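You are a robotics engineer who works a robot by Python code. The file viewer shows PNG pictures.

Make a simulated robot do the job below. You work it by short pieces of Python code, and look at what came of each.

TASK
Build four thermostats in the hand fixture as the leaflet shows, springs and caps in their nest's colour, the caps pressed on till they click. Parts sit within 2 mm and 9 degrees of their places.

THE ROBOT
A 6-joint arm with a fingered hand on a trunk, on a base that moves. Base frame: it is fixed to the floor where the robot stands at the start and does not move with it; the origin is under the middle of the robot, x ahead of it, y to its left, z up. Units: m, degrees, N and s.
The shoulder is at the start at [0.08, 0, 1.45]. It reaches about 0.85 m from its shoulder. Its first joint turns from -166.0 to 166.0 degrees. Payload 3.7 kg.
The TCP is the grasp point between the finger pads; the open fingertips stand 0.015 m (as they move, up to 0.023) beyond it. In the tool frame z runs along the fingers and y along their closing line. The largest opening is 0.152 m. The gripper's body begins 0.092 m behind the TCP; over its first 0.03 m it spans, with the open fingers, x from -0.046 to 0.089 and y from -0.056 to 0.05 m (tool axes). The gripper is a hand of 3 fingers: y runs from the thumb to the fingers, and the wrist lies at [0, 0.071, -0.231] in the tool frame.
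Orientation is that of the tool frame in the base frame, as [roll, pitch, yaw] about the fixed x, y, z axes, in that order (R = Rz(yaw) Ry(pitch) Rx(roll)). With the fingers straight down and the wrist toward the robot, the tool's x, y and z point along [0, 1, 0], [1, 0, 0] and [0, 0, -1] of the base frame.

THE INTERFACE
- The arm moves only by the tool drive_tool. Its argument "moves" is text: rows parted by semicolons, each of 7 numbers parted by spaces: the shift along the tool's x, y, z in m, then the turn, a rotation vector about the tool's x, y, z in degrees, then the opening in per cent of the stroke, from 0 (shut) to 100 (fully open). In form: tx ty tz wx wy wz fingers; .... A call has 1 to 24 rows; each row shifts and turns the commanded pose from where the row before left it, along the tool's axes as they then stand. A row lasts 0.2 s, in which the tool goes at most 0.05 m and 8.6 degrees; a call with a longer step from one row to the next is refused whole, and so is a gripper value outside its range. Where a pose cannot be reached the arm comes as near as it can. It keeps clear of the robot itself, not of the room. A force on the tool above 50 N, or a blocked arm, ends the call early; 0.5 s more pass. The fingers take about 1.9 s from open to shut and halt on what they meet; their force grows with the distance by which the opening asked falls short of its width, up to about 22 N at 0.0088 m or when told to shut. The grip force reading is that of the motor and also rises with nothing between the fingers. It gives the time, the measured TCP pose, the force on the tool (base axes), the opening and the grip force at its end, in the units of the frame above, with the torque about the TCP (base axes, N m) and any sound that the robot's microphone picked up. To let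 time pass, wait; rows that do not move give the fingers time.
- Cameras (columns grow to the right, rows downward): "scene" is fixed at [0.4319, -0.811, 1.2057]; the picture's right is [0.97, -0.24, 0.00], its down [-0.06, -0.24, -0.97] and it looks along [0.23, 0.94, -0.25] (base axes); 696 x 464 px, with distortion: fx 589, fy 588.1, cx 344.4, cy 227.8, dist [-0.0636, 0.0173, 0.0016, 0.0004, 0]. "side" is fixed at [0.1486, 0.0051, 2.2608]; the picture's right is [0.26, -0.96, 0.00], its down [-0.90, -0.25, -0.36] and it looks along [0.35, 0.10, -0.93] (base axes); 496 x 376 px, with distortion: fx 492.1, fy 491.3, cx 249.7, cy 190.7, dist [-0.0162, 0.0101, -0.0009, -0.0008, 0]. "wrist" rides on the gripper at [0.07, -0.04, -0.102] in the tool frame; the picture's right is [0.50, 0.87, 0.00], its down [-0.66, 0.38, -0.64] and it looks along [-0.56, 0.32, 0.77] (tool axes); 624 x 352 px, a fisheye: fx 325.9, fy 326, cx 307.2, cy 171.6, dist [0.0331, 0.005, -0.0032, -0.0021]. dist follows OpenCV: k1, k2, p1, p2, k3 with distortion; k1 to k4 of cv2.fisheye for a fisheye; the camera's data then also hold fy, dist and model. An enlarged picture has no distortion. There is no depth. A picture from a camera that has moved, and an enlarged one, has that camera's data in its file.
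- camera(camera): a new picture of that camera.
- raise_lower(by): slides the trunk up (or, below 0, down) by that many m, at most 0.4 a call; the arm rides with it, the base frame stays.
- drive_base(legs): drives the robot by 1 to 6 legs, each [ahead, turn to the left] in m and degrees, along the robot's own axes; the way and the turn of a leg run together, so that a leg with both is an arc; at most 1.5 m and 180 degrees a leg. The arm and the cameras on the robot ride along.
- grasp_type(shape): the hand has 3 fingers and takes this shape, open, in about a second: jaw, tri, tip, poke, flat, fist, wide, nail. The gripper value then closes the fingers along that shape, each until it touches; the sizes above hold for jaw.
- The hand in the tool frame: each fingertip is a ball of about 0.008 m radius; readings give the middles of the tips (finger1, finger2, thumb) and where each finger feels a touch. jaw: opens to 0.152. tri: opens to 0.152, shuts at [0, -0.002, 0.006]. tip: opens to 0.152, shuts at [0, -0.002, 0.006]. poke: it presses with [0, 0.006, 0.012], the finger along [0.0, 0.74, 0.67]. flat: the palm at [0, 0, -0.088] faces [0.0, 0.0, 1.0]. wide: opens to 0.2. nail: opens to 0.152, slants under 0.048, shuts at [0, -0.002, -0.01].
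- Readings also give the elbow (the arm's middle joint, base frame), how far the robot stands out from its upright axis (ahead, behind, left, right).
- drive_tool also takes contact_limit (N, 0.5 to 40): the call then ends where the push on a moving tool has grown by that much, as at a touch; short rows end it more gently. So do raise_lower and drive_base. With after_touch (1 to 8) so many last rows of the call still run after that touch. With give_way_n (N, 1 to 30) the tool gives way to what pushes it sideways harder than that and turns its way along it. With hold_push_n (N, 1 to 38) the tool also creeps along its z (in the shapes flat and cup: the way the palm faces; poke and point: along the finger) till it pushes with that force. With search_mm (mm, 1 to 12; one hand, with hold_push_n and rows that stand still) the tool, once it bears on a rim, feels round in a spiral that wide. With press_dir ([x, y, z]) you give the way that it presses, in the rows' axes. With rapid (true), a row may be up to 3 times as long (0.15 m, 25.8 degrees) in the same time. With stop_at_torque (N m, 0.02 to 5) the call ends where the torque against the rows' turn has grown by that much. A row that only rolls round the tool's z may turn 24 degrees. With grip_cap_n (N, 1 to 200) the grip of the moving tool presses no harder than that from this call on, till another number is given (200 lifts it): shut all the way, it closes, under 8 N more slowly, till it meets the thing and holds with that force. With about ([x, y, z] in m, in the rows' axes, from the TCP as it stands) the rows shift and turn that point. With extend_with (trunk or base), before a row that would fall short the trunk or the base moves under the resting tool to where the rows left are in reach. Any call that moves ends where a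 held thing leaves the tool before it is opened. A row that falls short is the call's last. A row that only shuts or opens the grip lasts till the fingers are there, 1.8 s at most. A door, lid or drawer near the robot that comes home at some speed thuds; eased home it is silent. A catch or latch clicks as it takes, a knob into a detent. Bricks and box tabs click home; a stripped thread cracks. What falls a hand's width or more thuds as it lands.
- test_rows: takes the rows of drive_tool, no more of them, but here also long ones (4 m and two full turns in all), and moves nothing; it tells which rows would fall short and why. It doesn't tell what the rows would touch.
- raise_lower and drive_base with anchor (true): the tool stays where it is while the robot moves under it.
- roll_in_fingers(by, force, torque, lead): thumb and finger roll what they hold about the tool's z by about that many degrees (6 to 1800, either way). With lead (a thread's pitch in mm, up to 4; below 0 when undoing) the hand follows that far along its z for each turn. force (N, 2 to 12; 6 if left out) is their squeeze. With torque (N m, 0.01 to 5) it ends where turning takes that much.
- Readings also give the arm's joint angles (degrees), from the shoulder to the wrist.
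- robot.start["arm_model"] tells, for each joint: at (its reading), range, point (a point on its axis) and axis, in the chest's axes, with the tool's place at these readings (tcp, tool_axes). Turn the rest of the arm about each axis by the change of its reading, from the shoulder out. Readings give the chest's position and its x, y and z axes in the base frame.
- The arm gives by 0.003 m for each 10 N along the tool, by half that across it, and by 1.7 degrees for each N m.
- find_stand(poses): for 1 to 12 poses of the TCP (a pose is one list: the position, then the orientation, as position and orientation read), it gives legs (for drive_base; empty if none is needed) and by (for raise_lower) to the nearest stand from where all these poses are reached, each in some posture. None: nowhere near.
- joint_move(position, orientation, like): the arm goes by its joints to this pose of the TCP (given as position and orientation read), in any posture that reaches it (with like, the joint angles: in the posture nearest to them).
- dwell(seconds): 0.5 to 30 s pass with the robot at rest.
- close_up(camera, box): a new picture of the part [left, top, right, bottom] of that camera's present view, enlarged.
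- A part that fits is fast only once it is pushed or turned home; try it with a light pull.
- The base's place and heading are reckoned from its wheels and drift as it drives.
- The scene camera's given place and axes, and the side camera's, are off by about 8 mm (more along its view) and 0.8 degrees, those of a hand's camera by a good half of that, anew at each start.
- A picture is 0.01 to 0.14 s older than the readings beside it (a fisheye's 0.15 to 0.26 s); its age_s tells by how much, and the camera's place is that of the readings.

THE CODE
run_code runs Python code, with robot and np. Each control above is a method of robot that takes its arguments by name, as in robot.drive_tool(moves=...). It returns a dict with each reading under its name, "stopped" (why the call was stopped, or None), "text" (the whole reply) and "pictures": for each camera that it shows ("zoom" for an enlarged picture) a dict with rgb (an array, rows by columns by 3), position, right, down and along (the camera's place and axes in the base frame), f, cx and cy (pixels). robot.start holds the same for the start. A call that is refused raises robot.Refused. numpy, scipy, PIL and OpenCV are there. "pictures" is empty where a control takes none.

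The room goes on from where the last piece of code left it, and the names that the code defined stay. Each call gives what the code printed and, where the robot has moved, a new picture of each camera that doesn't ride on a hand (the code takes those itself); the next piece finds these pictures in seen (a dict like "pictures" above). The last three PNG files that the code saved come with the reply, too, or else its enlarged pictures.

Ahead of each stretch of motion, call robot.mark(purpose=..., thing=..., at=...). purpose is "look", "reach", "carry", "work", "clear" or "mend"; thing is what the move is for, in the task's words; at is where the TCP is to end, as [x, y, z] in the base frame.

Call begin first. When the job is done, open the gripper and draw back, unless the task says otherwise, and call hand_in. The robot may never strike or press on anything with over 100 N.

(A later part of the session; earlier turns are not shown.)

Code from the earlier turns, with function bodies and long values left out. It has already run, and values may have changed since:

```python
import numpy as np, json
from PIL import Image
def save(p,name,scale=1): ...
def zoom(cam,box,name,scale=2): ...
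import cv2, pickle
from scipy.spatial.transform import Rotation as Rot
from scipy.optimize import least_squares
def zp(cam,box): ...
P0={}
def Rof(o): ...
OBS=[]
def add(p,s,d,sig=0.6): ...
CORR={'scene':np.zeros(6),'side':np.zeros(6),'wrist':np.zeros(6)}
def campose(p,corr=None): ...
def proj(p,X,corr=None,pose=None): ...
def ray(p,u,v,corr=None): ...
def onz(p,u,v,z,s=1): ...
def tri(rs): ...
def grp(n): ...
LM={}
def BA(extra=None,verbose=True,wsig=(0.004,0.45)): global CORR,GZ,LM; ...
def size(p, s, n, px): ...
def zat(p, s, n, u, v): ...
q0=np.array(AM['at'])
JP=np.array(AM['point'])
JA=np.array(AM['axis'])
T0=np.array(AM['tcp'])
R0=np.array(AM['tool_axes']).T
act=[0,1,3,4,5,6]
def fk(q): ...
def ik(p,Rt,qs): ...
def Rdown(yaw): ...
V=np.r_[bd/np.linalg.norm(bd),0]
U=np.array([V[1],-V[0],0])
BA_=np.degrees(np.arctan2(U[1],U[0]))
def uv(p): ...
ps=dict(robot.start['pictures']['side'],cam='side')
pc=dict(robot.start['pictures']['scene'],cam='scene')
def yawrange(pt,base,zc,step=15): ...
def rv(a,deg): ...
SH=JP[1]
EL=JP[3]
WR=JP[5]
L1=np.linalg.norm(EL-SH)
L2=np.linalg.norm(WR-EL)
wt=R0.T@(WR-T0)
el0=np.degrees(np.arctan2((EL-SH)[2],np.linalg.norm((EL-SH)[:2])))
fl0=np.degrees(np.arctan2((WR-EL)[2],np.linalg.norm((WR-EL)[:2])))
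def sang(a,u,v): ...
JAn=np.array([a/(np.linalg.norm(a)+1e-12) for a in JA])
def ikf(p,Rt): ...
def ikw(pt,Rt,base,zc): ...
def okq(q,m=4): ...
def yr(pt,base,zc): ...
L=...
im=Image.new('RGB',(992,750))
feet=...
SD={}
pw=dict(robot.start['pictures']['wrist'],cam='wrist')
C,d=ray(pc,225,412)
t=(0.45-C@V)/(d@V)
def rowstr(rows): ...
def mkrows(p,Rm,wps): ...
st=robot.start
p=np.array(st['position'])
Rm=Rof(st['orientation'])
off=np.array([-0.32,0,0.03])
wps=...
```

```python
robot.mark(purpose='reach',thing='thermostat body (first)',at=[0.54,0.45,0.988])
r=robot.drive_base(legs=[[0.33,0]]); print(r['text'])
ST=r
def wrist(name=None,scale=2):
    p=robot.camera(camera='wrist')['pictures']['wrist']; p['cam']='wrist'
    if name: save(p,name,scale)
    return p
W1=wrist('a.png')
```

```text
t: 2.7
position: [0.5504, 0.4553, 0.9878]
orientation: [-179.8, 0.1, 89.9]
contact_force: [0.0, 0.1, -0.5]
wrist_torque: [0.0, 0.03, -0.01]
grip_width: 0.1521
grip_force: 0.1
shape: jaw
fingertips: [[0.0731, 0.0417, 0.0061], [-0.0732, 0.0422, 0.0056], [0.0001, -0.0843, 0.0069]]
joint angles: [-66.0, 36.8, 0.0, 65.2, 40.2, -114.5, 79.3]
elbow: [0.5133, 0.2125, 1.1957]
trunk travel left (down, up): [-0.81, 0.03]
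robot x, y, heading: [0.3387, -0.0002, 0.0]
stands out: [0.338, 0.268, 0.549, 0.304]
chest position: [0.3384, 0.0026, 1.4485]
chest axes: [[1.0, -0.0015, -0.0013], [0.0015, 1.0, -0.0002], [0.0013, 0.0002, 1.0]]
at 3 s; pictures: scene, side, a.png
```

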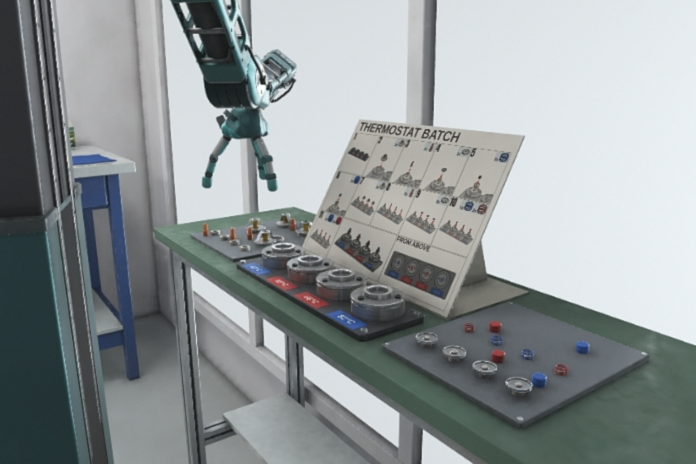

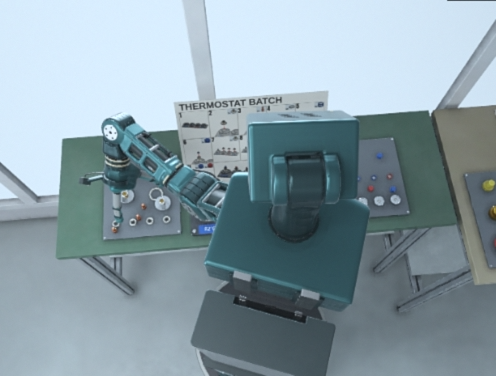

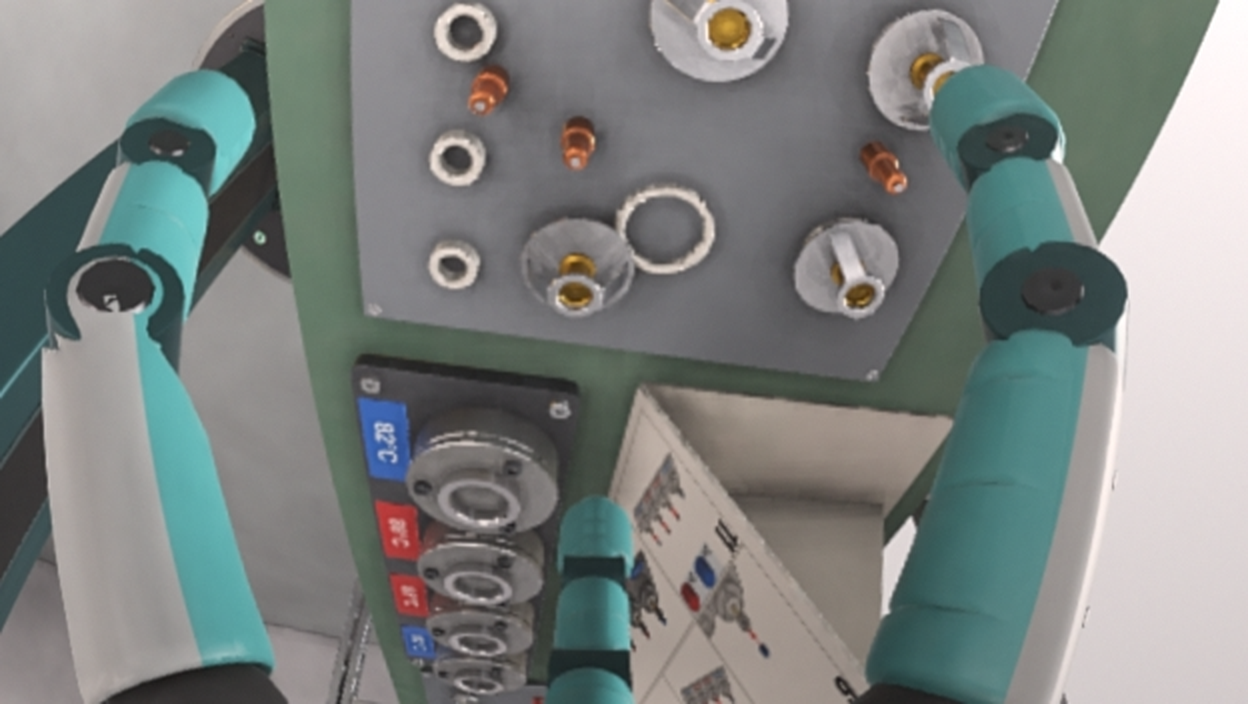

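```python
from scipy.ndimage import map_coordinates, gaussian_filter
from scipy.optimize import minimize
def camRt(p):
    Rm=np.array([p['right'],p['down'],p['along']]).T; Uu,_,Vt=np.linalg.svd(Rm); return np.array(p['position']),Uu@Vt
Cn,Rn=camRt(pw); print('mount',R0.T@(Cn-(T0+[0,0,1.45])),(R0.T@Rn).T)
MT=np.array([0.07,-0.04,-0.102]); MR=R0.T@Rn
def toolpose(p):
    C,Rm=camRt(p); Rt=Rm@MR.T; return C-Rt@MT,Rt
def eul(Rt): return Rot.from_matrix(Rt).as_euler('xyz',degrees=True)
print(toolpose(W1)[0],eul(toolpose(W1)[1]))
def wzoom(X,half,W=None,cam='wrist'):
    W=W or (wrist() if cam=='wrist' else (pc if cam=='scene' else ps))
    c=proj(W,X); C,_=campose(W); h=max(half/np.linalg.norm(X-C)*W['f'],8); H,Wd=W['rgb'].shape[:2]
    box=[max(0,c[0]-h),max(0,c[1]-h),min(Wd,c[0]+h),min(H,c[1]+h)]
    return zp(cam,[int(round(b)) for b in box])
def rect(p,X,half,n=300):
    g=np.linspace(-half,half,n); A,B=np.meshgrid(g,g)
    P=np.asarray(X)+(-B[...,None])*U+(-A[...,None])*V
    q=proj(p,P).astype(np.float32); return cv2.remap(np.ascontiguousarray(p['rgb']).astype(np.uint8),q[...,0],q[...,1],cv2.INTER_CUBIC)
def fitc(p,X,rads,search=0.003,d=0.00025,freeR=False,cap=25):
    img=gaussian_filter(p['rgb'].astype(np.float32),(0.8,0.8,0)); pose=campose(p); th=np.linspace(0,2*np.pi,120,endpoint=False); e=np.c_[np.cos(th),np.sin(th),0*th]
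    H,Wd=img.shape[:2]
    def samp(P):
        q=proj(p,P,pose=pose).astype(np.float32); sh=q.shape[:-1]; q=q.reshape(-1,120,2)
        return cv2.remap(img,q[...,0],q[...,1],cv2.INTER_LINEAR,borderMode=cv2.BORDER_REPLICATE).reshape(sh+(3,))
    def score(c,dr=0):
        c=np.atleast_2d(c); s=0
        for rr in rads:
            r_,dz,pol=rr if isinstance(rr,tuple) else (rr,0,0)
            Cc=np.c_[c,np.full(len(c),X[2]+dz)][:,None,:]
            g=samp(Cc+e*(r_+dr-d))-samp(Cc+e*(r_+dr+d))
            g=np.linalg.norm(g,axis=-1)/1.7 if pol==0 else np.maximum(pol*g.mean(-1),0)
            s=s+(cap*np.tanh(g/cap)).mean(-1)
        return s
    g=np.arange(-search,search+1e-9,0.0002); G=np.array(np.meshgrid(g,g)).reshape(2,-1).T+X[:2]
    c=G[np.argmax(score(G))]; dr=0
    for it in range(2):
        if freeR: ds=np.arange(-0.0008,0.00081,0.00005); dr=ds[np.argmax([score(c,x)[0] for x in ds])]
        g=np.arange(-0.0004,0.00041,0.00004); G=np.array(np.meshgrid(g,g)).reshape(2,-1).T+c; sc=score(G,dr); w=np.maximum(sc-(sc.max()*0.97),0); c=(G*w[:,None]).sum(0)/w.sum()
    return np.r_[c,X[2]],sc.max(),dr
def tile(p,X,rads,half,label='',n=300,dr=0):
    im=rect(p,X,half,n).copy()
    for rr in rads:
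        r_=(rr[0] if isinstance(rr,tuple) else rr)+dr
        for a in np.radians(np.arange(0,360,15)): cv2.circle(im,(int(round(16*((n-1)/2+r_/half*(n-1)/2*np.cos(a)))),int(round(16*((n-1)/2+r_/half*(n-1)/2*np.sin(a))))),16,(255,0,255),-1,cv2.LINE_AA,4)
    cv2.putText(im,label,(3,14),0,0.5,(255,255,0),1); return im
def sheet(tiles,name='a.png',cols=4):
    h=max(t.shape[0] for t in tiles); w=max(t.shape[1] for t in tiles); cols=min(cols,len(tiles)); rows=(len(tiles)+cols-1)//cols
    S=np.zeros((rows*h,cols*w,3),np.uint8)
    for i,t in enumerate(tiles): S[(i//cols)*h:(i//cols)*h+t.shape[0],(i%cols)*w:(i%cols)*w+t.shape[1]]=t
    Image.fromarray(S).save(name)
T=[];Z1={}
for n in ['H2','H3','H4','B4','B2','N1','N2','Pc']:
    z=wzoom(LM[n],0.035,W1); Z1[n]=z; T.append(tile(z,LM[n],[0.0099 if n[0]!='N' else 0.022],0.03,n))
sheet(T)
```

```text
mount [ 0.07   -0.0401 -0.1023] [[ 0.5005  0.8657 -0.0007]
 [-0.6626  0.3825 -0.6439]
 [-0.5572  0.3227  0.7651]]
[0.5501 0.4548 0.9875] [-179.9167    0.0008   89.893 ]
at 3 s; pictures: a.png
```

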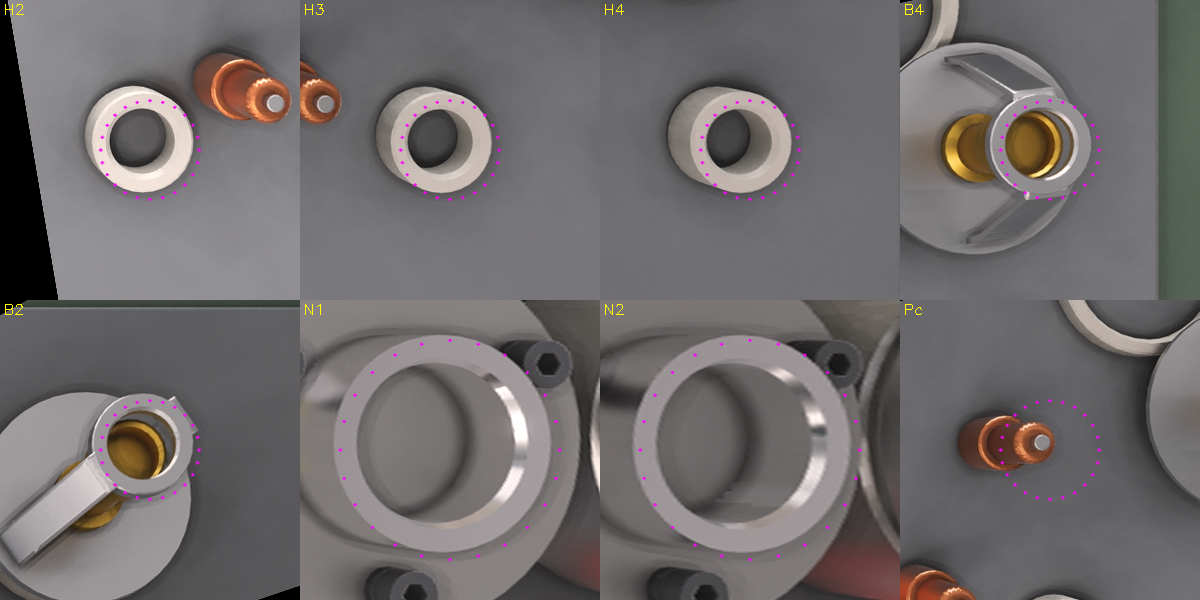

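```python
MT=np.array([0.07,-0.04,-0.1023])
RAD={'H':[(0.0103,0,1)],'B':[0.0099,0.0069],'N':[0.0217,0.0172],'P':[0.0016],'n':[0.0049],'F':[0.0049],'D':[(0.0146,-0.0003,0),(0.0131,-0.0003,0)],'S':[0.0072],'C':[0.0072],'m':[0.003]}
def observe(names,W=None,search=0.003,addobs=True,show='a.png',n=200,sig=0.00012,cols=6):
    W=W or wrist(); T=[]; out={}
    for nm in names:
        c=proj(W,LM[nm])
        if not(5<c[0]<619 and 5<c[1]<347): print(nm,'out of view'); continue
        rads=RAD[nm[0]]; r0=rads[0][0] if isinstance(rads[0],tuple) else rads[0]
        z=wzoom(LM[nm],r0+0.012,W); X,sc,dr=fitc(z,LM[nm],rads,search=search,freeR=True)
        q=proj(z,X); C,_=campose(z); s=z['f']*sig/0.2*1.0
        out[nm]=(z,nm,q[0],q[1],s)
        print(nm,'du,dv mm',(uv(X-LM[nm])[:2]*1000).round(2),'score %.1f dr %.2f'%(sc,dr*1000))
        T.append(tile(z,X,rads,r0+0.005,nm,n,dr))
    if show and T: sheet(T,show,cols)
    return out
o=observe(['H2','H3','H4','B4','B2','B3','N1','N2','N3','Pb','Pc','Pd','n1a','n1c','n2a','FLf','FLn','mLnr'],W1)
```

```text
H2 du,dv mm [1.7  1.47] score 24.0 dr -0.15
H3 du,dv mm [1.59 1.71] score 24.5 dr -0.15
H4 du,dv mm [1.53 1.83] score 24.6 dr -0.10
B4 du,dv mm [1.14 1.99] score 44.6 dr 0.10
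B2 du,dv mm [1.17 1.57] score 43.2 dr 0.05
B3 du,dv mm [1.37 1.34] score 45.4 dr 0.15
N1 du,dv mm [1.28 1.57] score 35.1 dr 0.00
N2 du,dv mm [1.22 1.69] score 37.3 dr 0.00
N3 du,dv mm [1.33 1.75] score 36.9 dr 0.05
Pb du,dv mm [1.81 1.35] score 24.9 dr 0.00
Pc du,dv mm [1.55 1.56] score 24.9 dr 0.00
Pd du,dv mm [1.39 1.37] score 25.0 dr 0.00
n1a du,dv mm [1.4  1.75] score 16.8 dr 0.00
n1c du,dv mm [1.64 1.81] score 13.4 dr -0.05
n2a du,dv mm [1.27 1.86] score 15.7 dr 0.00
FLf du,dv mm [1.29 1.68] score 24.8 dr 0.15
FLn du,dv mm [1.48 1.59] score 24.7 dr 0.15
mLnr du,dv mm [1.38 1.39] score 20.3 dr 0.05
at 3 s; pictures: a.png
```

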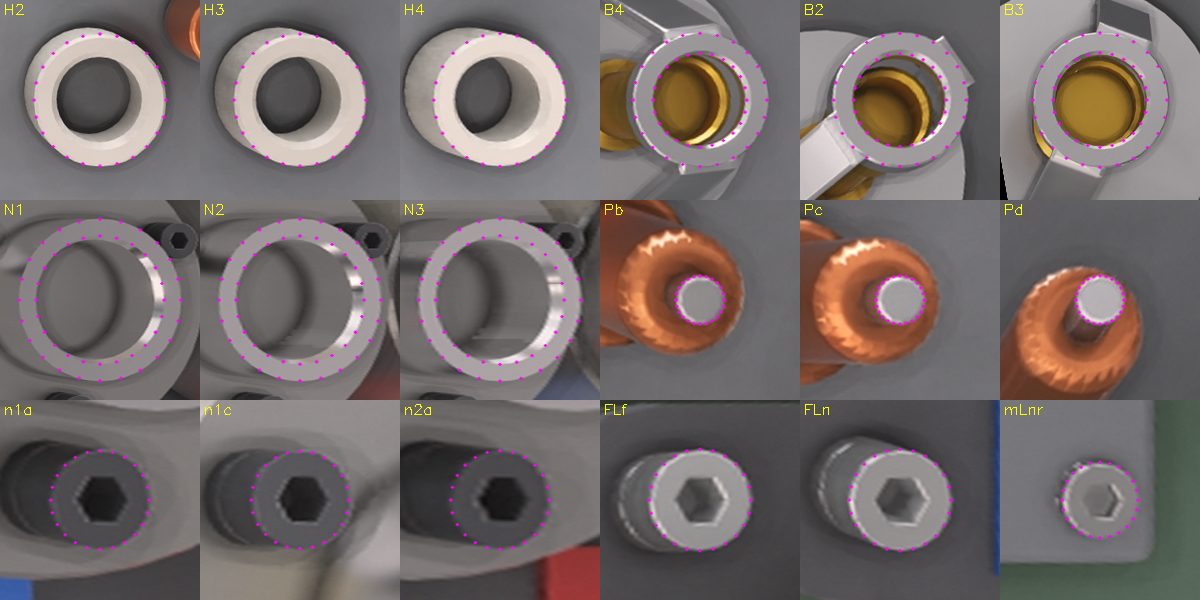

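```python
from scipy.spatial.transform import Slerp
OBS_start=[x for x in OBS if x[0]['cam']=='wrist']
OBS[:]=[x for x in OBS if x[0]['cam']!='wrist']+list(o.values())
s=BA(verbose=False); print({c:(CORR[c][:3]*1000,np.degrees(CORR[c][3:])) for c in CORR}); print(LM['B1'],GZ['mat'])
def cur():
    global WC
    WC=wrist(); return toolpose(WC)
def pct(w): return float(np.clip(w/0.152*100,0,100))
def plan(p,Rm,wps,g,step=0.035,rot=7.5,g0=None,ease=True,nmin=1):
    """wps: list of (pos,yaw); smooth polyline -> list of (pos,R,g)"""
    P=[np.asarray(p,float)]+[np.asarray(w[0],float) for w in wps]; Rs=[Rm]+[Rdown(w[1]) if np.isscalar(w[1]) else w[1] for w in wps]
    seg=[max(np.linalg.norm(P[i+1]-P[i])/step,np.degrees(Rot.from_matrix(Rs[i].T@Rs[i+1]).magnitude())/rot,1e-6) for i in range(len(P)-1)]
    S=np.r_[0,np.cumsum(seg)]; n=max(nmin,int(np.ceil(S[-1]+(1.0 if ease and S[-1]>1 else 0))))
    w=np.ones(n)
    if ease and n>2: w[0]=w[-1]=0.5
    tt=np.cumsum(w)/w.sum()*S[-1]; tt[-1]=S[-1]; sl=Slerp(S,Rot.from_matrix(np.array(Rs))); P=np.array(P)
    out=[]
    for k,t in enumerate(tt):
        gg=g if g0 is None else g0+(g-g0)*min(1,(k+1)/max(1,n-2))
        out.append((np.array([np.interp(t,S,P[:,i]) for i in range(3)]),sl(t).as_matrix(),gg))
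    return out
def chest(): return ST['robot x, y, heading'],ST['chest position'][2]
def check(path):
    b,zc=chest(); bad=[]
    for i,(q,Rq,g) in enumerate(path):
        j=ikw(q,Rq,b,zc)
        if not okq(j,1): bad.append((i,None if j is None else j[act].round(0)))
    return bad
def brief(r):
    keep=[l for l in r['text'].split('\n') if not l.startswith(('stands out','chest','robot x','elbow','shape','orientation','position'))]
    print(' | '.join(keep))
def run(path,start=None,quiet=False,**kw):
    global ST
    p,Rm=start or cur(); rows=mkrows(p,Rm,path)
    for i in range(0,len(rows),24):
        r=robot.drive_tool(moves=rowstr(rows[i:i+24]),**kw); ST=r
        if r['stopped']: break
    p2,R2=cur()
    if not quiet: brief(r)
    print('pose',p2,eul(R2).round(2),'err mm',((p2-path[-1][0])*1000).round(2))
    return r
p,Rm=cur()
tg=np.r_[LM['B1'][:2],0.9875]
path=plan(p,Rm,[(tg,20)],pct(0.060),g0=100); print(len(path),check(path))
print(robot.test_rows(moves=rowstr(mkrows(p,Rm,path)))['text'])
```

```text
{'scene': (array([-1.562 ,  0.9548,  4.0588]), array([-0.0141,  0.575 ,  0.4201])), 'side': (array([ 5.1537, -0.5229, -0.6222]), array([ 0.233 , -0.0139, -0.079 ])), 'wrist': (array([ 0.2394, -0.25  , -1.4945]), array([-0.3729, -0.0571, -0.2383]))}
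[0.6385 0.5311 0.8866] 0.8579099897471554
11 []
every row is in reach
fingertips at the last pose, as now bent (base frame): [[0.72, 0.516, 0.982], [0.583, 0.466, 0.981], [0.608, 0.609, 0.981]]
at 3 s; pictures: scene, side
```

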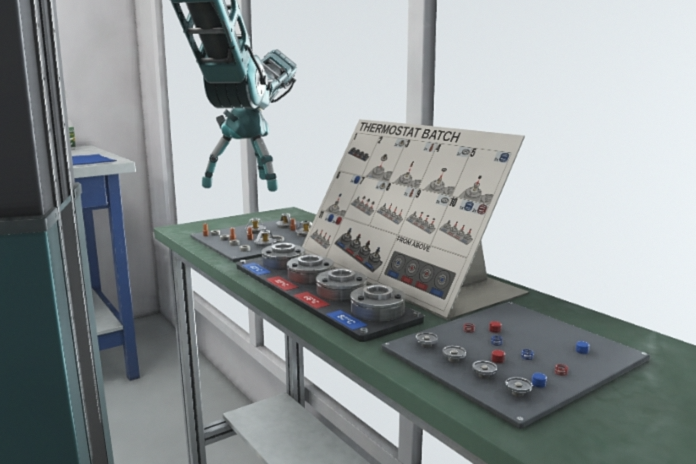

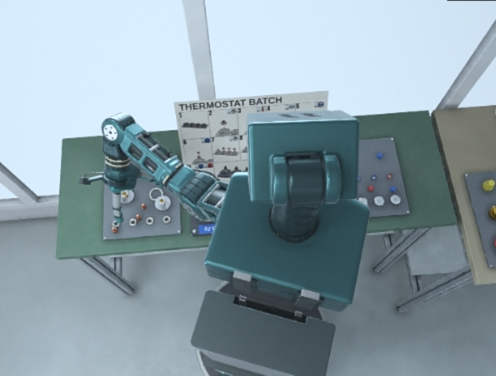

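```python
robot.mark(purpose='reach',thing='thermostat body (first)',at=list(tg))
r=run(path); print(r['chest position'],r['position'])
save(WC,'b.png',1.5)
```

```text
t: 5.3 | contact_force: [-0.2, -0.3, 0.1] | wrist_torque: [0.0, 0.01, 0.01] | grip_width: 0.0588 | grip_force: 0.1 | fingertips: [[0.0331, 0.019, 0.0063], [-0.0332, 0.0185, 0.0073], [-0.0003, -0.0378, 0.0061]] | joint angles: [-62.3, 43.4, 0.0, 52.7, 30.5, -69.6, 128.4] | joints allow a turn about the tool's z of: [30.0, -30.0] | trunk travel left (down, up): [-0.81, 0.03]
pose [0.6362 0.531  0.9892] [180.     0.14  19.77] err mm [-2.33 -0.08  1.68]
[0.3369, 0.0021, 1.4494] [0.6379, 0.5319, 0.9875]
at 5 s; pictures: scene, side, b.png
```

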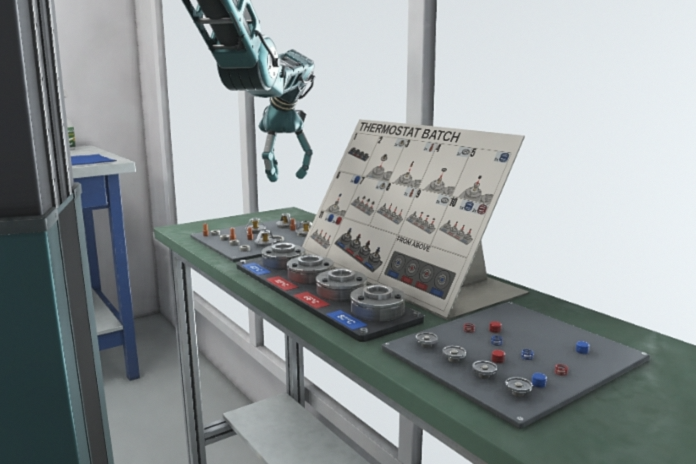

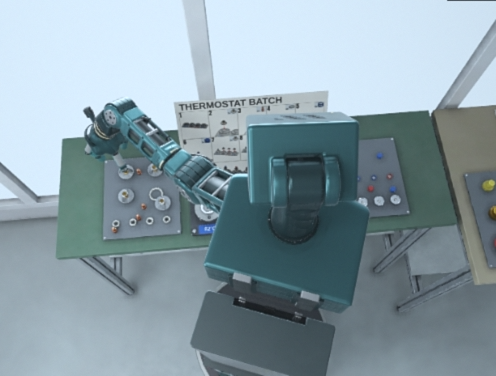

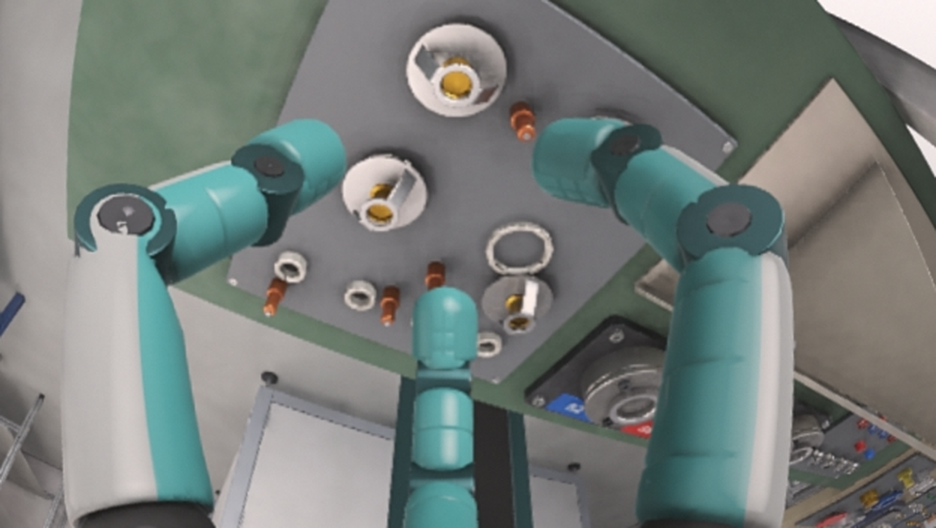

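```python
print(r['chest axes'],r['orientation'],r['robot x, y, heading'],r['elbow'])
W2=wrist(); print(W2['position'],WC['position'])
o2=observe(['B1','B3','B4','Pd','Pa','Pb','H1','H2','H4','mLfr','mLnl','FLf'],W2,n=160)
q=np.array(r['joint angles']); a,b,_=fk(q); CA=np.array(r['chest axes']).T; print('fk',CA@a+r['chest position'],eul(CA@b))
```

```text
[[1.0, -0.0015, 0.0001], [0.0015, 1.0, -0.0001], [-0.0001, 0.0001, 1.0]] [-180.0, 0.1, 19.9] [0.3386, -0.0002, 0.0] [0.5378, 0.2326, 1.2266]
[0.6888 0.5924 1.0913] [0.6888 0.5924 1.0913]
B1 du,dv mm [3.55 2.66] score 25.9 dr 0.30
B3 du,dv mm [2.11 2.63] score 23.0 dr 0.10
B4 du,dv mm [-1.81  4.5 ] score 36.5 dr 0.55
Pd du,dv mm [0.15 3.67] score 19.0 dr 0.40
Pa du,dv mm [-1.31  3.88] score 8.7 dr -0.05
Pb du,dv mm [0.25 3.87] score 17.0 dr -0.75
H1 du,dv mm [-0.9   4.35] score 4.0 dr -0.80
H2 du,dv mm [3.37 0.2 ] score 4.0 dr -0.05
H4 du,dv mm [-2.39  4.13] score 11.7 dr -0.75
mLfr du,dv mm [-0.89  2.78] score 24.3 dr 0.05
mLnl du,dv mm [-2.37  1.29] score 8.2 dr 0.00
FLf du,dv mm [-2.5   3.86] score 23.9 dr 0.25
fk [0.6368 0.5317 0.988 ] [-179.9979    0.0747   19.8521]
at 5 s; pictures: a.png
```

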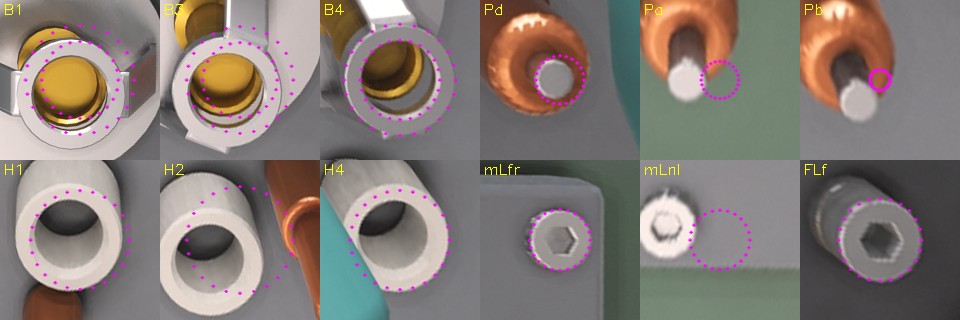

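```python
RAD['B']=[0.010,0.0069]; RAD['H']=[(0.0102,0,1)]
o2=observe(['B1','B3','B4','Pd','Pa','Pb','H1','H2','H4','mLfr','mLnl','FLf'],W2,n=160,search=0.008)
```

```text
B1 du,dv mm [0.95 4.4 ] score 47.6 dr 0.10
B3 du,dv mm [-0.11  5.19] score 45.6 dr 0.15
B4 du,dv mm [-1.59  4.69] score 40.3 dr 0.20
Pd du,dv mm [0.25 4.21] score 24.8 dr 0.00
Pa du,dv mm [-1.36  6.65] score 24.8 dr 0.00
Pb du,dv mm [-1.5   5.69] score 24.2 dr 0.00
H1 du,dv mm [-0.23  6.49] score 22.7 dr 0.05
H2 du,dv mm [-0.78  5.98] score 22.7 dr 0.10
H4 du,dv mm [-1.88  5.01] score 17.8 dr 0.10
mLfr du,dv mm [-0.89  2.78] score 24.2 dr 0.05
mLnl du,dv mm [-1.1   6.67] score 24.9 dr 0.00
FLf du,dv mm [-2.52  3.88] score 24.2 dr 0.25
at 5 s; pictures: a.png
```

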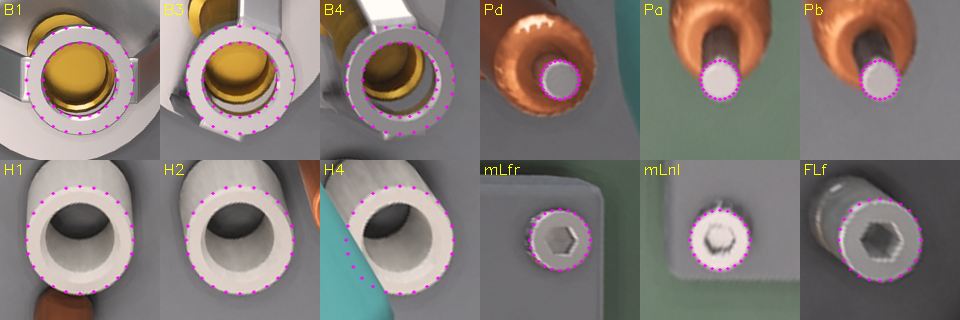

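```python
from scipy.sparse import lil_matrix
VIEW={}
def vkey(p): return tuple(np.round(np.r_[p['position'],p['along']],4))
def campose(p,corr=None,view=None):
    c=(corr or CORR)[p['cam']]
    if '_R' not in p: p['_C'],p['_R']=camRt(p); p['_k']=vkey(p)
    C,Rm=p['_C'],p['_R']
    if p['cam']=='wrist':
        v=(VIEW if view is None else view).get(p['_k'])
        if v is not None:
            Tt=C-Rm@MR.T@MT; dR=Rot.from_rotvec(v[3:]).as_matrix(); C=Tt+v[:3]+dR@(C-Tt); Rm=dR@Rm
    return C+Rm@c[:3], Rm@Rot.from_rotvec(c[3:]).as_matrix()
VS=(0.0007,0.08)
def BA(verbose=True,extra=None):
    global GZ
    names=sorted(set(o[1] for o in OBS)); gs=sorted(set(grp(n) for n in names)); ni={n:i for i,n in enumerate(names)}; gi={g:i for i,g in enumerate(gs)}
    cams=['scene','side','wrist']; vk=sorted(set(vkey(o[0]) for o in OBS if o[0]['cam']=='wrist')); nv=len(vk)
    x0=np.concatenate([np.concatenate([CORR[c] for c in cams]),np.concatenate([VIEW.get(k,np.zeros(6)) for k in vk]),np.array([LM[n][:2] for n in names]).ravel(),[np.mean([LM[n][2] for n in names if grp(n)==g]) for g in gs]])
    groups={}
    for o in OBS: groups.setdefault((o[0]['cam'],vkey(o[0])),[]).append(o)
    PP=[(os_[0][0],np.array([ni[o[1]] for o in os_]),np.array([[(o[2]-o[0]['cx'])/o[0]['f'],(o[3]-o[0]['cy'])/o[0]['f']] for o in os_]),np.array([o[4]/o[0]['f'] for o in os_]),[o[1] for o in os_]) for os_ in groups.values()]
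    gidx=np.array([gi[grp(n)] for n in names]); a=18+6*nv; b=a+2*len(names)
    def unpack(x): return {c:x[6*i:6*i+6] for i,c in enumerate(cams)},{k:x[18+6*i:24+6*i] for i,k in enumerate(vk)},np.c_[x[a:b].reshape(-1,2),x[b:][gidx]],x[b:]
    def err(P,corr,view,X):
        C,Rm=campose(P[0],corr,view); q=(X[P[1]]-C)@Rm; return (q[:,:2]/q[:,2:]-P[2])/P[3][:,None]
    def res(x):
        corr,view,X,z=unpack(x); out=[err(P,corr,view,X).ravel() for P in PP]
        for c in cams:
            s=(0.008,0.8) if c!='wrist' else (0.0045,0.45)
            out.append(corr[c][:3]/np.array([s[0]*.7,s[0]*.7,s[0]*1.2])); out.append(corr[c][3:]/np.radians(s[1]*.7))
        for k in vk: out.append(view[k][:3]/VS[0]); out.append(view[k][3:]/np.radians(VS[1]))
        if extra: out.append(extra(corr,view,{n:X[ni[n]] for n in names}))
        return np.concatenate(out)
    s=least_squares(res,x0,loss='soft_l1',f_scale=2,x_scale=1e-3)
    corr,view,X,z=unpack(s.x); CORR.update({c:corr[c].copy() for c in cams}); VIEW.update({k:view[k].copy() for k in vk}); LM.update({n:X[ni[n]].copy() for n in names}); GZ={g:z[gi[g]] for g in gs}
    cov=np.linalg.inv(s.jac.T@s.jac); sd=np.sqrt(np.diag(cov))
    if verbose:
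        print('wrist',CORR['wrist'][:3]*1000,np.degrees(CORR['wrist'][3:]),'sd tool xyz',np.sqrt(np.diag(MR@cov[12:15,12:15]@MR.T))*1000,'in tool',MR@CORR['wrist'][:3]*1000)
        print({g:round(float(v),4) for g,v in GZ.items()})
        for P in PP:
            e=err(P,corr,view,X); k=vkey(P[0]); print(P[0]['cam'],len(P[1]),'rms %.2f'%np.sqrt((e**2).mean()),(VIEW[k][:3]*1000).round(2) if k in VIEW else '',np.degrees(VIEW[k][3:]).round(2) if k in VIEW else '',[(P[4][i],e[i].round(1)) for i in range(len(e)) if np.abs(e[i]).max()>3.5])
    return s
OBS+= [v for k,v in o2.items() if k!='H4']
s=BA(); print(LM['B1'])
def truetool(W):
    p,Rm=toolpose(W); v=VIEW.get(vkey(W),np.zeros(6)); return p+v[:3],Rot.from_rotvec(v[3:]).as_matrix()@Rm
print(truetool(W2)[0])
```

```text
wrist [ 3.8131 -1.4832 -1.7896] [-0.3106  0.0876 -0.3253] sd tool xyz [1.1265 1.1844 3.1996] in tool [ 3.8884  2.1562 -0.4168]
{'B': 0.8861, 'B4': 0.8863, 'C': 0.8672, 'D': 0.8693, 'F': 0.8628, 'H': 0.8648, 'L': 0.8594, 'N': 0.8927, 'P': 0.8868, 'S': 0.8646, 'mat': 0.8575, 'n': 0.8889}
side 67 rms 0.45   []
scene 63 rms 0.47   []
wrist 18 rms 0.25 [-0.07  0.17  0.8 ] [-0.06 -0.02 -0.21] []
wrist 11 rms 0.38 [ 0.04 -0.17 -0.84] [ 0.03 -0.03  0.32] []
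[0.6421 0.5342 0.8861]
[0.6363 0.5308 0.9883]
at 5 s; pictures: none, as the robot has not moved
```

```python
def toolcam(p):  # picture expressed in the tool frame (nominal mount)
    q={k:v for k,v in p.items() if k not in ('_C','_R','_k')}; q['position']=MT.copy(); q['right'],q['down'],q['along']=MR.T; return q
def tipsil(z,tip):
    rgb=z['rgb'].astype(np.float32); teal=(rgb[...,1]+rgb[...,2])/2-rgb[...,0]; teal=gaussian_filter(teal*(rgb[...,2]>0.82*rgb[...,1]),0.7)
    m=(teal>28).astype(np.uint8); m=cv2.morphologyEx(m,cv2.MORPH_CLOSE,np.ones((3,3)))
    cs,_=cv2.findContours(m,cv2.RETR_EXTERNAL,cv2.CHAIN_APPROX_NONE); c=max(cs,key=len)[:,0,:]
    H,Wd=m.shape; c=c[(c[:,0]>1)&(c[:,0]<Wd-2)&(c[:,1]>1)&(c[:,1]<H-2)]
    return c[::3].astype(float)
tips2=np.array(ST['fingertips']); SIL=[];T=[]
for tip in tips2:
    c=proj(toolcam(W2),tip); z=zp('wrist',[c[0]-45,c[1]-45,c[0]+45,c[1]+45]); zt=toolcam(z); SIL.append((zt,tip,tipsil(z,tip)))
def sdf(P,rho,e,zb):
    r=np.hypot(P[...,0],P[...,1])-(rho-e); h=P[...,2]-(zb-e); return np.hypot(np.maximum(r,0),np.maximum(h,0))+np.minimum(np.maximum(r,h),0)-e
def silres(zt,tip,pts,cw,shape):
    C,Rm=campose(zt,{'wrist':cw},{}); d=np.c_[(pts[:,0]-zt['cx'])/zt['f'],(pts[:,1]-zt['cy'])/zt['f'],np.ones(len(pts))]@Rm.T; d/=np.linalg.norm(d,axis=1)[:,None]
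    t0=d@(tip-C); tt=t0[:,None]+np.linspace(-0.02,0.02,201); P=C+d[:,None,:]*tt[...,None]-tip; s=sdf(P,*shape); i=s.argmin(1); k=np.arange(len(pts)); return s[k,i],P[k,i]
cw=CORR['wrist'].copy(); shape=np.array([0.010,0.007,0.009])
for it in range(4):
    sel=[]
    for zt,tip,pts in SIL:
        s_,P=silres(zt,tip,pts,cw,shape); sel.append((np.abs(s_)<(0.004,0.002,0.001,0.0006)[it])&(P[:,2]>-0.008)&(P[:,2]<0.012))
    def f(x):
        c=cw.copy(); c[:3]=x[:3]
        return np.concatenate([silres(zt,tip,pts[m],c,x[3:])[0]/0.0002 for (zt,tip,pts),m in zip(SIL,sel)]+[[(x[5]-0.009)/0.0003]])
    so=least_squares(f,np.r_[cw[:3],shape],loss='soft_l1',x_scale=1e-3,diff_step=None); cw[:3]=so.x[:3]; shape=so.x[3:]
    print(MR@cw[:3]*1000,shape*1000,[m.sum() for m in sel],np.sqrt((so.fun**2).mean())*0.2)
for (zt,tip,pts),m in zip(SIL,sel):
    im=zt['rgb'].copy()
    for u,v in pts[m]: cv2.circle(im,(int(u),int(v)),2,(255,0,255),-1)
    T.append(cv2.resize(im,(380,380)))
sheet(T)
```

```text
[0.511  4.2195 6.7569] [10.1179 -1.3263  8.191 ] [np.int64(202), np.int64(193), np.int64(132)] 1.491170313784399
[-1.1774  5.1469  8.9701] [ 10.2669 -16.1577   8.2167] [np.int64(197), np.int64(223), np.int64(132)] 0.7041564403105584
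[-1.4194  5.3258  9.6543] [ 10.3998 -39.4373   8.3894] [np.int64(188), np.int64(228), np.int64(98)] 0.45081967600527717
[-1.533   5.4979 10.0686] [ 10.4991 -40.7729   8.4229] [np.int64(152), np.int64(182), np.int64(76)] 0.2741484441885835
at 5 s; pictures: a.png
```

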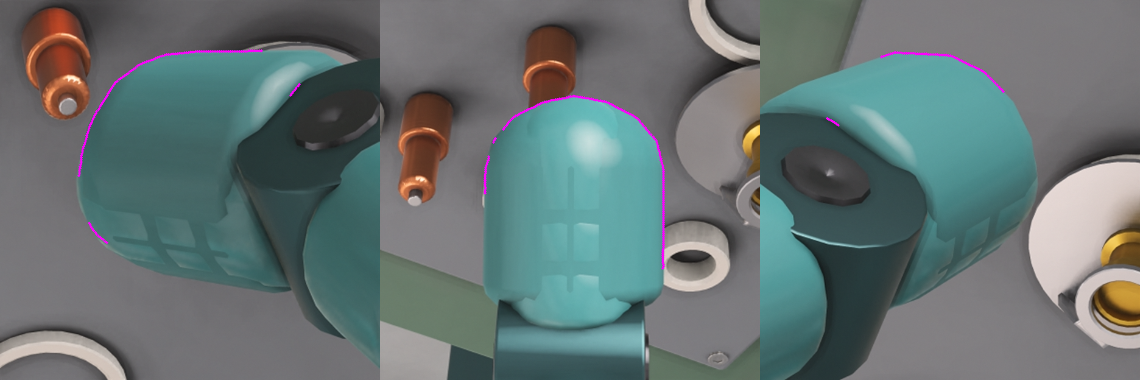

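```python
tp,tR=truetool(W2)
def sceneview(X,half,name=None,marks=(),scale=1.5):
    z=wzoom(X,half,cam='scene'); im=z['rgb'].copy()
    for M in marks:
        q=proj(z,M); cv2.drawMarker(im,(int(round(q[0])),int(round(q[1]))),(255,0,255),cv2.MARKER_CROSS,10,1)
    if name: Image.fromarray(im).resize((int(im.shape[1]*scale),int(im.shape[0]*scale)),Image.LANCZOS).save(name)
    return z
zH=sceneview(tp+[0,0,0.035],0.075,'a.png',[tp+tR@t for t in tips2],2); print(zH['f'])
```

```text
4128.2
at 5 s; pictures: a.png
```

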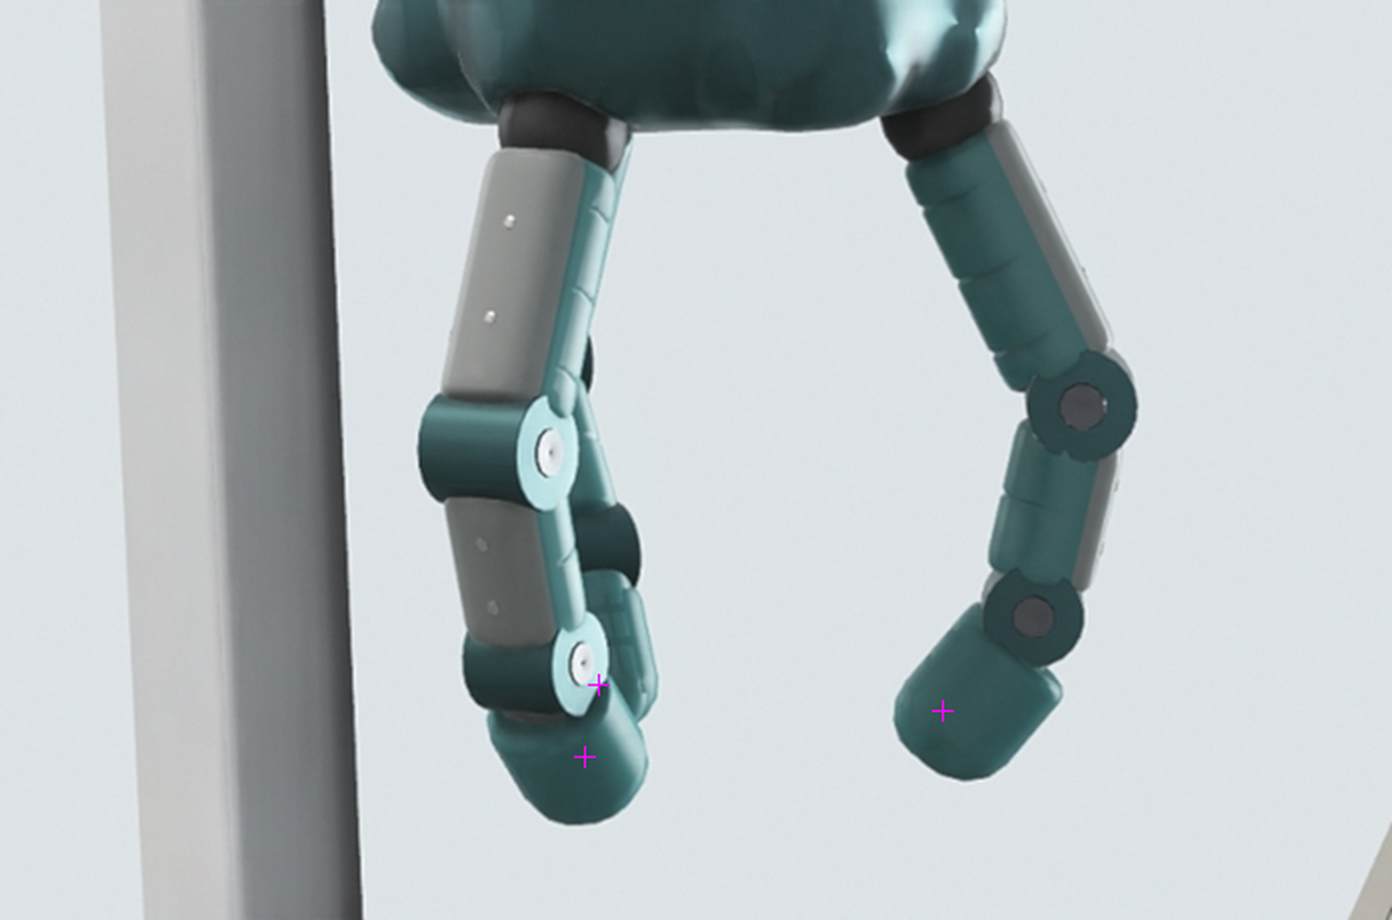

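```python
def rays_of(z,pts,pose):
    C,Rm=pose
    if z.get('model')=='fisheye':
        K=np.array([[z['f'],0,z['cx']],[0,z['fy'],z['cy']],[0,0,1.]]); xy=cv2.fisheye.undistortPoints(pts[None].astype(float),K,np.array(z['dist'],float))[0]
    else: xy=np.c_[(pts[:,0]-z['cx'])/z['f'],(pts[:,1]-z['cy'])/z['f']]
    d=np.c_[xy,np.ones(len(pts))]@Rm.T; return C,d/np.linalg.norm(d,axis=1)[:,None]
def tipres(C,d,tip,ang,tilt,sh):
    er=np.array([np.cos(ang),np.sin(ang),0]); ez=np.array([0,0,1.]); ax=ez*np.cos(tilt)-er*np.sin(tilt); out=er*np.cos(tilt)+ez*np.sin(tilt); F=np.array([out,np.cross(ax,out),ax])
    tt=(d@(tip-C))[:,None]+np.linspace(-0.025,0.025,251); P=(C+d[:,None,:]*tt[...,None]-tip)@F.T-np.array([sh[3],0,0]); s=sdf(P,*sh[:3]); i=s.argmin(1); k=np.arange(len(d)); return s[k,i],P[k,i]
ANG=np.radians([30,150,-90])
def sym(t): t=np.array(t); r=np.hypot(t[:,0],t[:,1]).mean(); return np.c_[r*np.cos(ANG),r*np.sin(ANG),np.full(3,t[:,2].mean())]
tA=sym(tips2); tB=sym(robot.start['fingertips'])
def allsil(z,thr=28):
    rgb=z['rgb'].astype(np.float32); teal=gaussian_filter(((rgb[...,1]+rgb[...,2])/2-rgb[...,0])*(rgb[...,2]>0.82*rgb[...,1]),0.6)
    m=cv2.resize(teal,None,fx=3,fy=3,interpolation=cv2.INTER_LINEAR)>thr
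    cs,_=cv2.findContours(m.astype(np.uint8),cv2.RETR_EXTERNAL,cv2.CHAIN_APPROX_NONE); return (np.concatenate([c[:,0,:] for c in cs if len(c)>150])+0.5)/3-0.5
SS=[('w',zt,i,tA[i],0,pts) for i,(zt,tip,pts) in enumerate(SIL)]
wt0=toolcam(pw); pts=allsil(pw)[::2]
for i in range(3): SS.append(('w',wt0,i,tB[i],1,pts[np.linalg.norm(pts-proj(wt0,tB[i]),axis=1)<45]))
pts=allsil(zH,22)[::4]
for i in range(2): SS.append(('c',zH,i,tA[i],0,pts[np.linalg.norm(pts-proj(zH,tp+tR@tA[i]),axis=1)<60]))
def sres(S,x,m=slice(None)):
    kind,z,i,tip,k,pts=S
    if kind=='w': c=CORR['wrist'].copy(); c[:3]=MR.T@x[:3]; pose=campose(z,{'wrist':c},{})
    else:
        C,Rm=campose(z); C=C-Rm[:,:2]@x[9:11]; pose=(tR.T@(C-tp),tR.T@Rm)
    C,d=rays_of(z,pts[m],pose); return tipres(C,d,tip,ANG[i],x[7+k]*100,x[3:7])
x=np.r_[0.002,0.002,0,0.0103,0.007,0.009,0.002,np.radians(36)/100,0,0,0]
for thr in (0.004,0.0025,0.0012,0.0007,0.0005):
    sel=[]
    for S in SS:
        s_,P=sres(S,x); sel.append((np.abs(s_)<thr)&(P[:,2]>-0.008)&(P[:,2]<0.014))
    so=least_squares(lambda x:np.concatenate([sres(S,x,m)[0]/0.0002 for S,m in zip(SS,sel)]),x,loss='cauchy',x_scale=1e-3); x=so.x
print('cam offset tool mm',x[:3]*1000,'shape rho,e,end,out',x[3:7]*1000,'tilts',np.degrees(x[7:9]*100),'scene shift',x[9:]*1000,[int(m.sum()) for m in sel],np.sqrt((so.fun**2).mean())*0.2)
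XH=x.copy(); T=[]
for S,m in zip(SS,sel):
    im=S[1]['rgb'].copy(); pts=S[5]
    for u,v in pts[m]: cv2.circle(im,(int(round(u)),int(round(v))),2 if im.shape[0]>600 else 0,(255,0,255),-1)
    if im.shape[0]<600:
        c=pts.mean(0).astype(int); im=im[max(0,c[1]-60):c[1]+60,max(0,c[0]-60):c[0]+60]
    T.append(cv2.resize(im,(250,250)))
sheet(T)
```

```text
cam offset tool mm [2.1221 3.9343 0.3077] shape rho,e,end,out [10.7048  8.6209  9.7857  2.588 ] tilts [43.1964 -6.1931] scene shift [-0.2586 -1.8066] [244, 211, 56, 100, 61, 141, 27, 78] 0.2158097220905101
at 5 s; pictures: a.png
```

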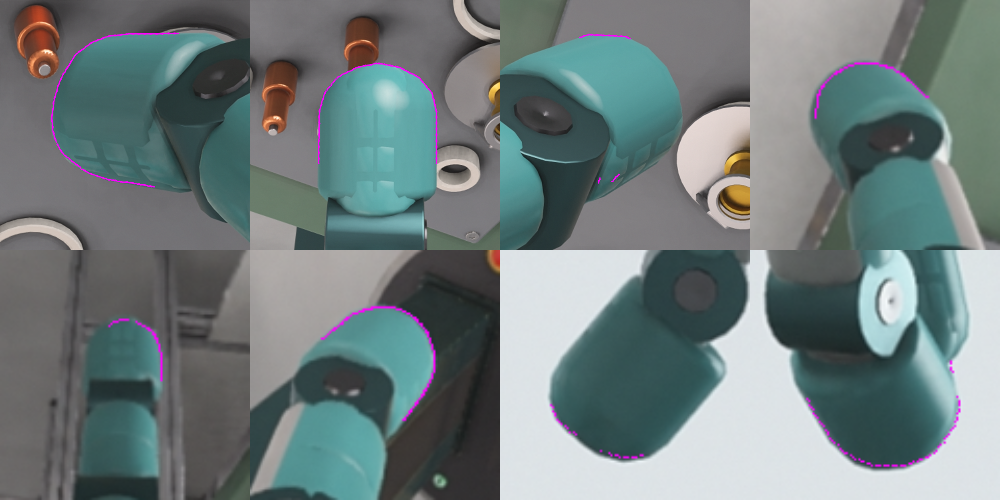

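```python
def extra(corr,view,X): return (MR@corr['wrist'][:3]-XH[:3])/np.array([0.001,0.001,0.002])
robot.mark(purpose='reach',thing='thermostat body (first)',at=[0.641,0.535,0.918])
ST=robot.raise_lower(by=-0.07); brief(ST); print(ST['position'],ST['chest position'],ST['chest axes'])
p,Rm=cur(); W3=WC; print(p,eul(Rm)); save(W3,'b.png',1.5)
o3=observe(['B1','B3','B4','Pd','Pa','Pb','Pc','H1','H2','H3','mLfr','mLnl','B2'],W3,n=160,search=0.005,cols=7)
```

```text
t: 6.7 | contact_force: [0.4, 0.4, -0.5] | wrist_torque: [-0.04, 0.02, 0.04] | grip_width: 0.0587 | grip_force: 0.1 | fingertips: [[0.0331, 0.019, 0.0063], [-0.0332, 0.0185, 0.0073], [-0.0003, -0.0386, 0.0062]] | joint angles: [-62.3, 43.3, 0.0, 52.6, 30.6, -69.4, 128.1] | trunk travel left (down, up): [-0.74, 0.1]
[0.6382, 0.5306, 0.9183] [0.3375, 0.0016, 1.3813] [[1.0, -0.0015, 0.0], [0.0015, 1.0, -0.0001], [0.0, 0.0001, 1.0]]
[0.6361 0.5312 0.9186] [-179.9874    0.0397   20.0644]
B1 du,dv mm [-0.31 -0.26] score 46.7 dr 0.00
B3 du,dv mm [ 0.07 -0.87] score 44.2 dr 0.00
B4 du,dv mm [ 1.05 -0.29] score 37.1 dr 0.00
Pd du,dv mm [ 0.01 -0.11] score 24.2 dr 0.00
Pa du,dv mm [ 0.67 -1.52] score 23.1 dr -0.10
Pb du,dv mm [ 0.85 -0.85] score 23.6 dr 0.00
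Pc du,dv mm [-1.95  5.05] score 7.5 dr -0.05
H1 du,dv mm [ 0.8  -1.38] score 23.2 dr 0.05
H2 du,dv mm [ 1.23 -1.05] score 23.1 dr 0.00
H3 du,dv mm [ 1.38 -0.68] score 8.1 dr -0.10
mLfr du,dv mm [ 0.82 -0.03] score 16.5 dr -0.05
mLnl du,dv mm [ 0.51 -1.9 ] score 24.8 dr -0.10
B2 du,dv mm [ 0.19 -0.04] score 35.7 dr 0.05
at 7 s; pictures: scene, side, b.png, a.png
```

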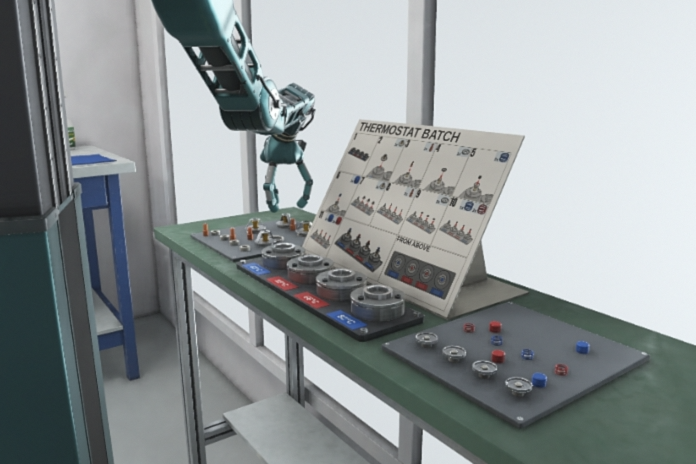

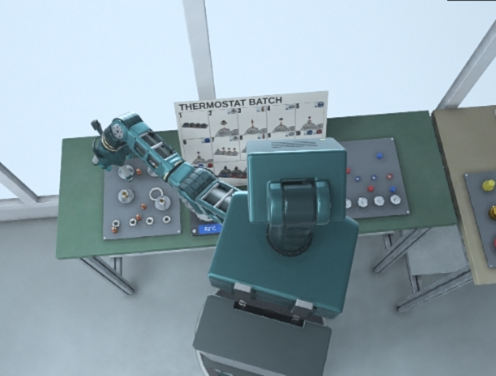

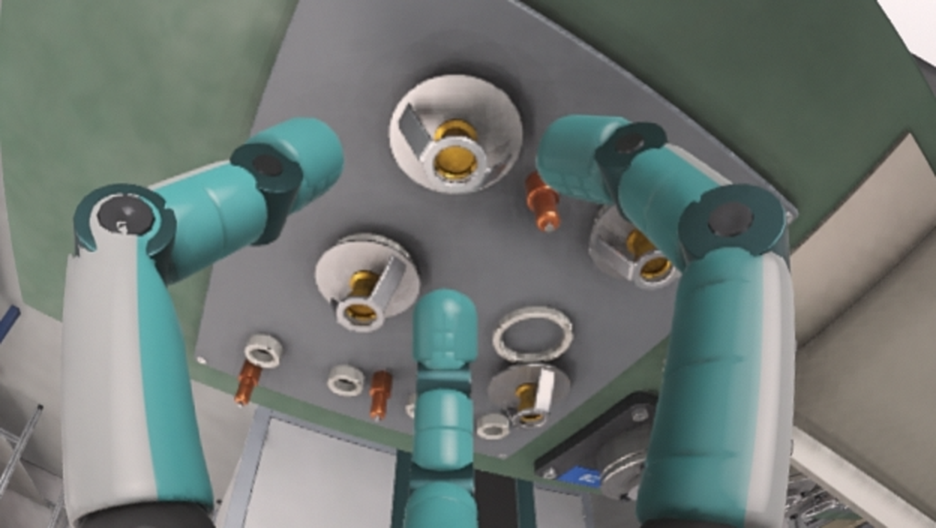

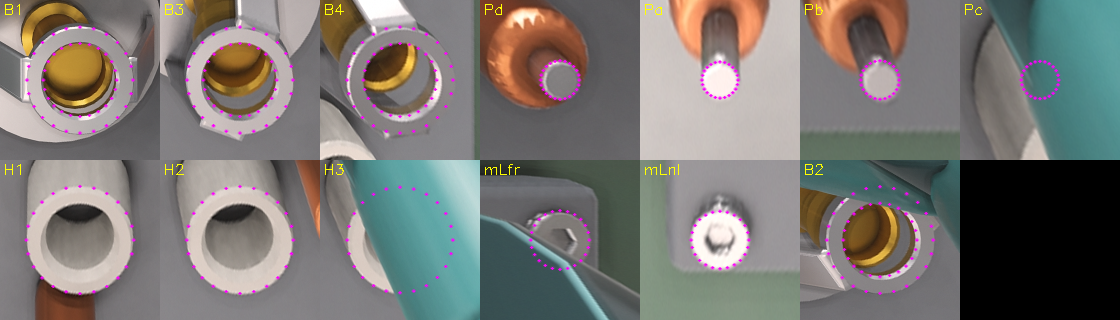

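```python
VS=(0.0008,0.17)
OBS+=[v for k,v in o3.items() if k not in ('Pc','H3','mLfr','B2')]
s=BA(extra=extra); tp,tR=truetool(W3); print('tool',tp,eul(tR),'B1',LM['B1'],'delta',(LM['B1']-tp)*1000)
```

```text
wrist [ 4.0384 -0.6643 -0.5519] [-0.2607  0.027  -0.2416] sd tool xyz [0.7825 0.821  1.6933] in tool [2.7689 3.0639 0.0027]
{'B': 0.886, 'B4': 0.8862, 'C': 0.8671, 'D': 0.8691, 'F': 0.8627, 'H': 0.8647, 'L': 0.8593, 'N': 0.8926, 'P': 0.8867, 'S': 0.8645, 'mat': 0.8574, 'n': 0.8887}
side 67 rms 0.45   []
scene 63 rms 0.48   []
wrist 18 rms 0.28 [-0.63  0.07  0.34] [-0.14 -0.04 -0.09] []
wrist 11 rms 0.21 [ 0.02 -0.47 -0.97] [ 0.04 -0.08  0.52] []
wrist 9 rms 0.35 [0.54 0.39 0.56] [-0.03  0.08 -0.15] []
tool [0.6366 0.5316 0.9192] [-179.994     0.1229   19.9143] B1 [0.6416 0.5331 0.886 ] delta [  4.9324   1.4762 -33.1607]
at 7 s; pictures: none, as the robot has not moved
```

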